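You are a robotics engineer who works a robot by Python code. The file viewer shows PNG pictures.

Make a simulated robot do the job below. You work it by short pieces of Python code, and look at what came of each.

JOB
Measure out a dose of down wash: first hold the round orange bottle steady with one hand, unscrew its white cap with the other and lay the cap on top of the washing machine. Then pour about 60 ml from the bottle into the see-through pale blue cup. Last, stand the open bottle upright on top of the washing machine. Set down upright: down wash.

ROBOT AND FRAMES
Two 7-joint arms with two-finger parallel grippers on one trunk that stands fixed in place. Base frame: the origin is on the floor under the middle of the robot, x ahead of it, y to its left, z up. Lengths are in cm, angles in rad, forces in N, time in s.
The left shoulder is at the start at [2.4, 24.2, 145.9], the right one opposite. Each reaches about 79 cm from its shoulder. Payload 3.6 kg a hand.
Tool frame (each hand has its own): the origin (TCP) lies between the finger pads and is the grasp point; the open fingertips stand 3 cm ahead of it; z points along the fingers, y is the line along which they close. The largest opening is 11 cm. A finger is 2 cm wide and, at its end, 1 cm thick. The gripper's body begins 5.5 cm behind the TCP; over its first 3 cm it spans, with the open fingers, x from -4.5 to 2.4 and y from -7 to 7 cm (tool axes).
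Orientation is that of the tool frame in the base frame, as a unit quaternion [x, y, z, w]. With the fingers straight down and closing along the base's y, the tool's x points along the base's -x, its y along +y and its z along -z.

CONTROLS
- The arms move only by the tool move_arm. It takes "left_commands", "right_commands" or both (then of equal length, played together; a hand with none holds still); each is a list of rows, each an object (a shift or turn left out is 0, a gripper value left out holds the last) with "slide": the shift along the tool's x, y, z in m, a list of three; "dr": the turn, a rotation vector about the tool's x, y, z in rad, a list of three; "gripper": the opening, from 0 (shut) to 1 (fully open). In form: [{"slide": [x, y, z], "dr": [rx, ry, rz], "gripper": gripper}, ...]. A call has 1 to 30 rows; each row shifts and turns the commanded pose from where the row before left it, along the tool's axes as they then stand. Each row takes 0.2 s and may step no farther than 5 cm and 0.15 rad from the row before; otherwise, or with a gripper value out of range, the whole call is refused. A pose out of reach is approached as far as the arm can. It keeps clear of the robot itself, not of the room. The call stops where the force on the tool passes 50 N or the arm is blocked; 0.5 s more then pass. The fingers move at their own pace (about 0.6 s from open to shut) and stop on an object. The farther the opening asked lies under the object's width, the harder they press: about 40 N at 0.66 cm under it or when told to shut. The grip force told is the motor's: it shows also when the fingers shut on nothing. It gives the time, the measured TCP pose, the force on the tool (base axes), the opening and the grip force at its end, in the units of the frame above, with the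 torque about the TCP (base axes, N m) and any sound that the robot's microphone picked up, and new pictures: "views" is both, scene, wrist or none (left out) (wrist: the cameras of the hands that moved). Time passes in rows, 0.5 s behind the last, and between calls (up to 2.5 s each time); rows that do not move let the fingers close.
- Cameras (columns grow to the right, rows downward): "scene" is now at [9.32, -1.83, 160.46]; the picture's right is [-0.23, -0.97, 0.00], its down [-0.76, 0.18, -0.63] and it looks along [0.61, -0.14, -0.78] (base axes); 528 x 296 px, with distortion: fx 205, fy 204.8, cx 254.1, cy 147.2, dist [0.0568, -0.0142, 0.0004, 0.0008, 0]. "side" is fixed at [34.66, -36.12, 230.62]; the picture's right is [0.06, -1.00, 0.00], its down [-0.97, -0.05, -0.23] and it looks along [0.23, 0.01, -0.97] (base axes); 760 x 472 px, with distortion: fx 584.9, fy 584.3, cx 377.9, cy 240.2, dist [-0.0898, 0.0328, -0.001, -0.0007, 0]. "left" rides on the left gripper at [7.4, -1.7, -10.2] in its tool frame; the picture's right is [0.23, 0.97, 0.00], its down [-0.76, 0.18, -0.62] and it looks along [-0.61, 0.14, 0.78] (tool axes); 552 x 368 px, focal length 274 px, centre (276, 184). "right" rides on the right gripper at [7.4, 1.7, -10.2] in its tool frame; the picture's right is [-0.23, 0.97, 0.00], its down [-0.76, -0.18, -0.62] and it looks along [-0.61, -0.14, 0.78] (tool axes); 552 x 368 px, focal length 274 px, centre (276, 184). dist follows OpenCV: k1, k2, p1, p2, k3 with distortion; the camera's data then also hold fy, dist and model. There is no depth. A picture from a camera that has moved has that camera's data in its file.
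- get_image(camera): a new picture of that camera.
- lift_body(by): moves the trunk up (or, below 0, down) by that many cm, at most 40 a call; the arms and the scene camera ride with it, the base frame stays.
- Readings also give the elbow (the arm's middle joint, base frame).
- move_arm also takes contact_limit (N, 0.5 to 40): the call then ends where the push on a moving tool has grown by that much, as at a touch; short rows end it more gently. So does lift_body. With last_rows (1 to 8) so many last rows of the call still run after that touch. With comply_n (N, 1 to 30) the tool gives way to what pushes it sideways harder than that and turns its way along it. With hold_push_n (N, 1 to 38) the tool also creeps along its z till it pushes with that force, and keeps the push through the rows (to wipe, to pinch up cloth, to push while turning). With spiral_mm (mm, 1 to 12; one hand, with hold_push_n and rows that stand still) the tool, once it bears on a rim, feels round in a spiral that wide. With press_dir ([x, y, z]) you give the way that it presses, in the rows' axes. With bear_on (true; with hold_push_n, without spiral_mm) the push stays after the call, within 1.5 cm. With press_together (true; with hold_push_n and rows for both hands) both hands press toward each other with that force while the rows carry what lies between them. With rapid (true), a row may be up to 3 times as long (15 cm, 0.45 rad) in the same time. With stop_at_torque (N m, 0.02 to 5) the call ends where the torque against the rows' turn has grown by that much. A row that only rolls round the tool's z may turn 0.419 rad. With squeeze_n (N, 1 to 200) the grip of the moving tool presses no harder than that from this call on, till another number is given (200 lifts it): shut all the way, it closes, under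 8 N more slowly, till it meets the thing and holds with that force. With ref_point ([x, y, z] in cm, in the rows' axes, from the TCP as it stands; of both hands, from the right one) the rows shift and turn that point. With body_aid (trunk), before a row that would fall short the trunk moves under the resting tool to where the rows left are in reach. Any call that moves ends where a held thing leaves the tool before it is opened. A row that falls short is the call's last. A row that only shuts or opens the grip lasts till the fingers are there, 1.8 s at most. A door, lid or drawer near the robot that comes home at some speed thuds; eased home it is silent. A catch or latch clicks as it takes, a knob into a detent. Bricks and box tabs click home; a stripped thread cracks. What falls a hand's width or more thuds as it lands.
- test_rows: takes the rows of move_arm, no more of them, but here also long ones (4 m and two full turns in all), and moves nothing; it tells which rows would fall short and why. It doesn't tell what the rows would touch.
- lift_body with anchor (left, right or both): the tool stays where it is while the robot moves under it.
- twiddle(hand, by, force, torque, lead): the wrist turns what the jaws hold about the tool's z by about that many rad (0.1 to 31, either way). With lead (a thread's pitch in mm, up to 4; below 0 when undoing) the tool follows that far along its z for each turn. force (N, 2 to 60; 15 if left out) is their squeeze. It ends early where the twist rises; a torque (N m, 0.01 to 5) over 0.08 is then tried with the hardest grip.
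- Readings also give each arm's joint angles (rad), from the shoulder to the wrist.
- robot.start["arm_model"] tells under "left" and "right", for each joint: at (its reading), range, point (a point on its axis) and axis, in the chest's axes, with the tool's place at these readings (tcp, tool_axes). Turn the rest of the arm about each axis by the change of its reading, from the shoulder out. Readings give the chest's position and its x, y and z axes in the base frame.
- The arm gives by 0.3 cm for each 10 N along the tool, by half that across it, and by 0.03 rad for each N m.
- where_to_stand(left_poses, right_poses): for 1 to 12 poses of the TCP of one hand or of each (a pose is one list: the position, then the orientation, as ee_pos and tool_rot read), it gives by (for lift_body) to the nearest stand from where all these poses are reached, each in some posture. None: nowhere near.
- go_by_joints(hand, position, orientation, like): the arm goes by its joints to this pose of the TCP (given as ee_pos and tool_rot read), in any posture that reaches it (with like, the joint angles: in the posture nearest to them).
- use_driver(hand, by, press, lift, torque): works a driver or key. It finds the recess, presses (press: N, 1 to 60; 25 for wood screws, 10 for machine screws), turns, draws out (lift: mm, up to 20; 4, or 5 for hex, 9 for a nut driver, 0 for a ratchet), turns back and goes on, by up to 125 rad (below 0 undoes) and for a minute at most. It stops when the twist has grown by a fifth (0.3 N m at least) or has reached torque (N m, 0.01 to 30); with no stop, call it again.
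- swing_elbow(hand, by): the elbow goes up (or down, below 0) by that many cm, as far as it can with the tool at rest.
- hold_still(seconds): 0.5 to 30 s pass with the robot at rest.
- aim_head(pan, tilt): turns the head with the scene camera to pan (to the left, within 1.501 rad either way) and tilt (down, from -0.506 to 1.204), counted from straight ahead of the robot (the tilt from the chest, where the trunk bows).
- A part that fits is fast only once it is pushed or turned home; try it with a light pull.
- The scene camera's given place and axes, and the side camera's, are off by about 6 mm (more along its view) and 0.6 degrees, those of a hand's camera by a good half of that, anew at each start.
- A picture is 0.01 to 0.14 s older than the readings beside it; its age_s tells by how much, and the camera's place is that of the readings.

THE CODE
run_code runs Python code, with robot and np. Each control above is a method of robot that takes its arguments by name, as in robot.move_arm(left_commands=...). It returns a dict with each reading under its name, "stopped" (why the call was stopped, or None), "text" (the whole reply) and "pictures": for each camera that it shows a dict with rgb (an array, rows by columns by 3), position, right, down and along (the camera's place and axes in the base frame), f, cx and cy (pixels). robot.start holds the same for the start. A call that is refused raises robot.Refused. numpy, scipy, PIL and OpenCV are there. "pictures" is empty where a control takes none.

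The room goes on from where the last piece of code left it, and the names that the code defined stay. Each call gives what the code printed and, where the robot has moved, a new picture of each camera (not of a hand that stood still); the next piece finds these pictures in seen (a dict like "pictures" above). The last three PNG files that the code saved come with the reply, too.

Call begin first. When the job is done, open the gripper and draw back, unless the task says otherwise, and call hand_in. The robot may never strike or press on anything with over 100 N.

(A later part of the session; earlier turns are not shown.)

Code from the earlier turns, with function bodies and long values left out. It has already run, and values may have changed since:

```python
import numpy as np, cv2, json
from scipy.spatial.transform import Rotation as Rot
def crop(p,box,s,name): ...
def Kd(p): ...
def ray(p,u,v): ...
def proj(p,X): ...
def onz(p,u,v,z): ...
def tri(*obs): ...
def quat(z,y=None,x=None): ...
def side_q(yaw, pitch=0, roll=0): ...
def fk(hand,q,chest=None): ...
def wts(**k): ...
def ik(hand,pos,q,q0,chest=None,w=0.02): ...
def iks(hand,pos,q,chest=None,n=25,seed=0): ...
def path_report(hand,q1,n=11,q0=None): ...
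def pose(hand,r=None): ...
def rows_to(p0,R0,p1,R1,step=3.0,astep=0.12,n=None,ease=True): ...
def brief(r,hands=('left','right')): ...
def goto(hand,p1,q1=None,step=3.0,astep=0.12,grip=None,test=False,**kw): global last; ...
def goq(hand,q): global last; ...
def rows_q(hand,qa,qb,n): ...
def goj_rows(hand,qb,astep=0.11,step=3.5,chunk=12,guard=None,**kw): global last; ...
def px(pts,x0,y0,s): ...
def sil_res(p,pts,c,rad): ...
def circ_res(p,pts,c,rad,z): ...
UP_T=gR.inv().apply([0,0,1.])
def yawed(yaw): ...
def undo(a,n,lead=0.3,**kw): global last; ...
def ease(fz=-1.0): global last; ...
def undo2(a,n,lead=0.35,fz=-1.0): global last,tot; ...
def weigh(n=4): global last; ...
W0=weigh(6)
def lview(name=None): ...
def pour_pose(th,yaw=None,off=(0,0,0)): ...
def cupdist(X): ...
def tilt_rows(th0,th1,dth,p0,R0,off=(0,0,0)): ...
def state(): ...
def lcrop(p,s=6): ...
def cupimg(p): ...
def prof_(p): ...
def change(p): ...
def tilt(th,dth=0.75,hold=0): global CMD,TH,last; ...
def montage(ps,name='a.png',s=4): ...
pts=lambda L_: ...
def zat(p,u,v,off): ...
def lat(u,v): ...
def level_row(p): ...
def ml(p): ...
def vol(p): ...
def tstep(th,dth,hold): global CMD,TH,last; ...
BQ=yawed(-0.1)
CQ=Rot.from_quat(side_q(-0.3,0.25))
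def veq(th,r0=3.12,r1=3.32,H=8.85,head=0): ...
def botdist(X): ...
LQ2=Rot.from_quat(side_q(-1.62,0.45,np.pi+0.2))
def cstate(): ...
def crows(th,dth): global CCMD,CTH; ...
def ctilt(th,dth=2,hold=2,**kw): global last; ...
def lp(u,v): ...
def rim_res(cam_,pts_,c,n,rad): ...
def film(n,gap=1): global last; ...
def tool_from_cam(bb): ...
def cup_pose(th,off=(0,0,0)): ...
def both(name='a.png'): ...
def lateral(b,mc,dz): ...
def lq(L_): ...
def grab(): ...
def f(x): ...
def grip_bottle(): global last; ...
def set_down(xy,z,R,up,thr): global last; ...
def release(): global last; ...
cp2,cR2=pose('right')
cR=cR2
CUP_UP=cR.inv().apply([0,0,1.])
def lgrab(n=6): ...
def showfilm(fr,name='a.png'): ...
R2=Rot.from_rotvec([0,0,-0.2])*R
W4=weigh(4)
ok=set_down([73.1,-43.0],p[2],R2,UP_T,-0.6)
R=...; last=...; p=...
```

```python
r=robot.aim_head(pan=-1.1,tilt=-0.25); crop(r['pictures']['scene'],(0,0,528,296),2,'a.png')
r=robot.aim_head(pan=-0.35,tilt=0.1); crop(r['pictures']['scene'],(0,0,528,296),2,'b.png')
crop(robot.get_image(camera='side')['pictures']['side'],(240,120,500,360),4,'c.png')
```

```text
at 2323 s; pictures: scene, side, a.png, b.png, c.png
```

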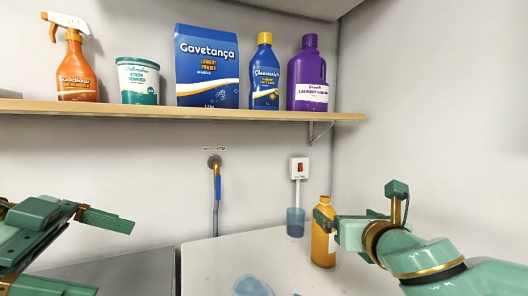

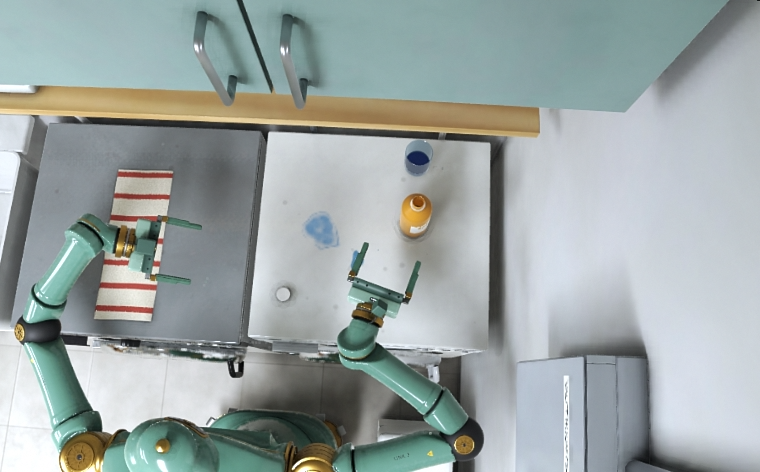

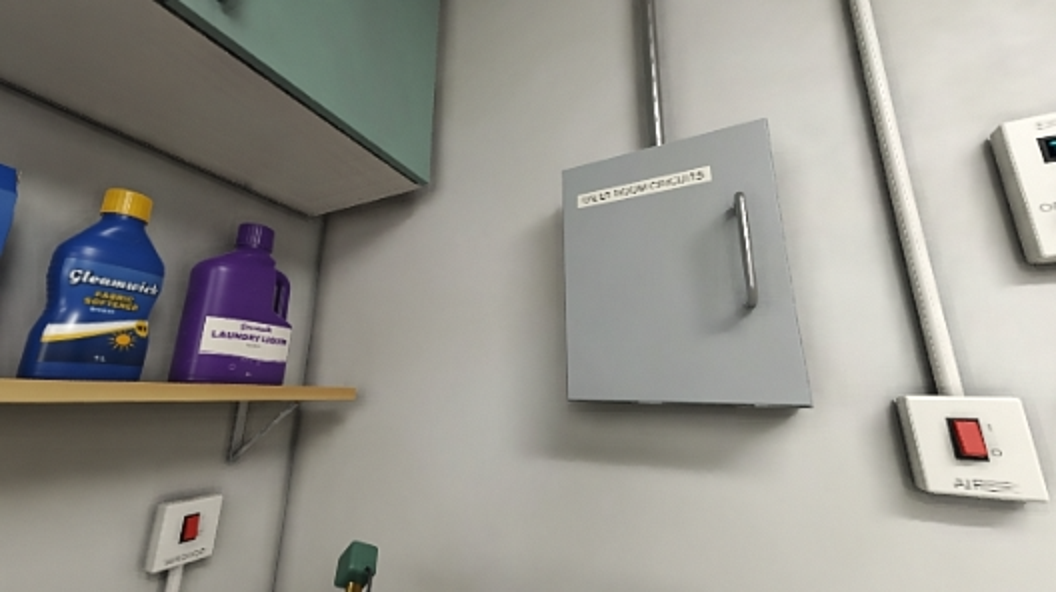

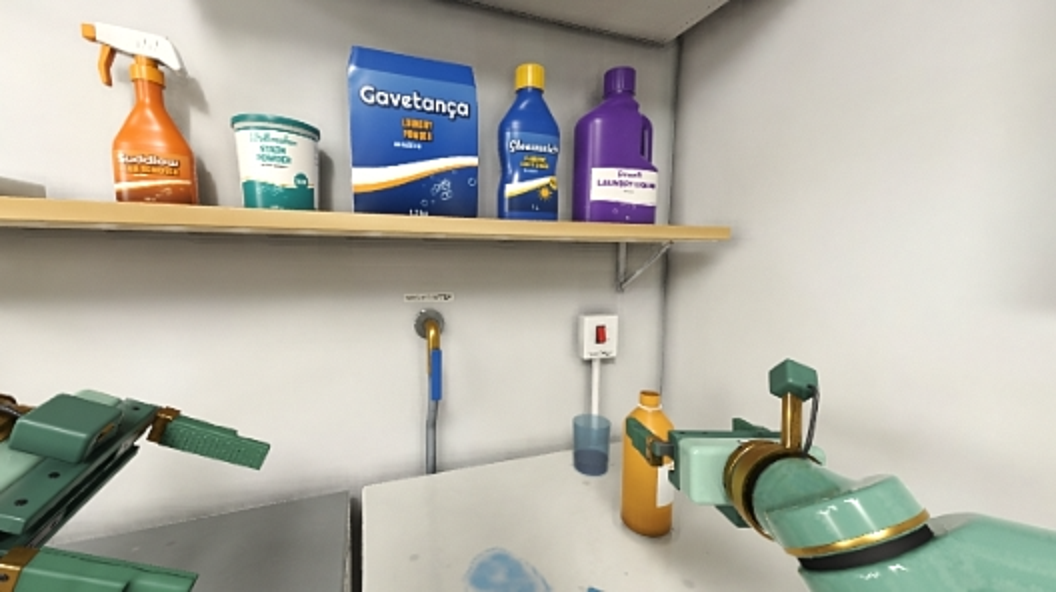

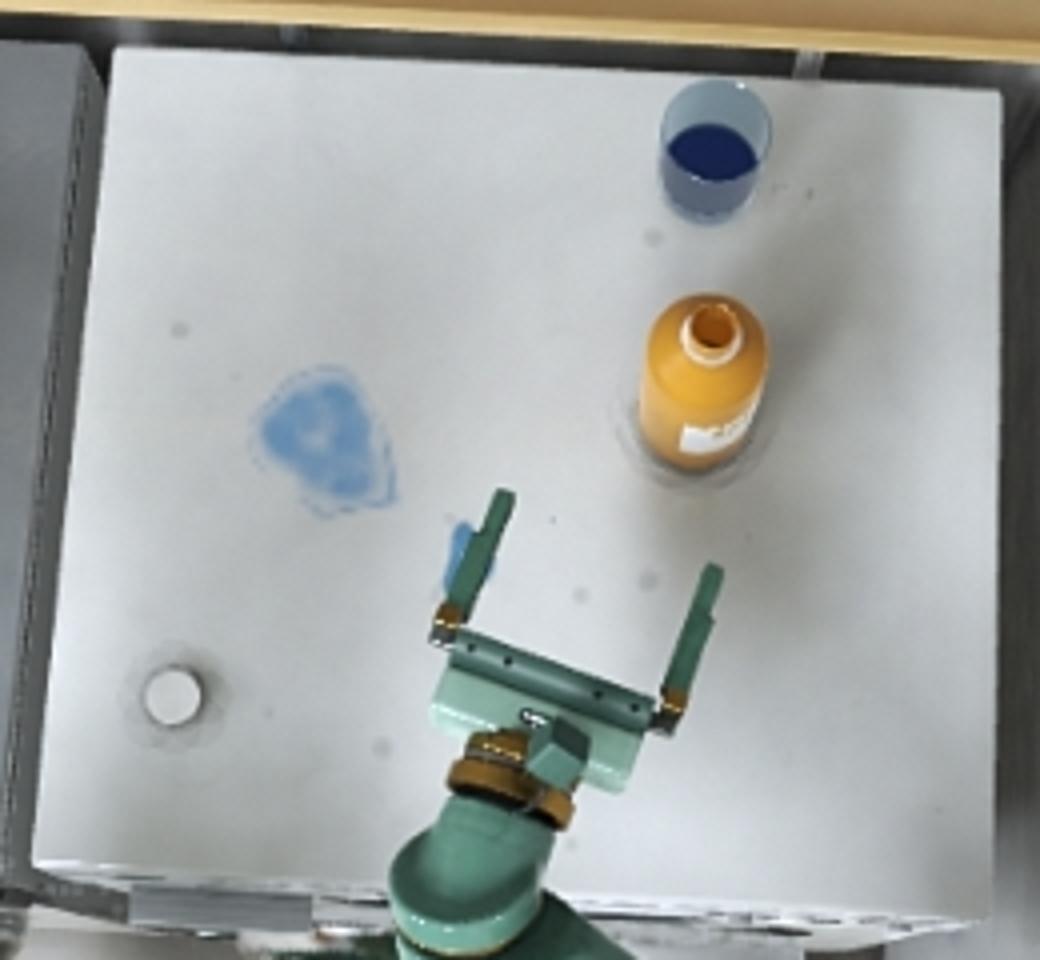

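Request:
hand_in()

```text
Handed in.
```

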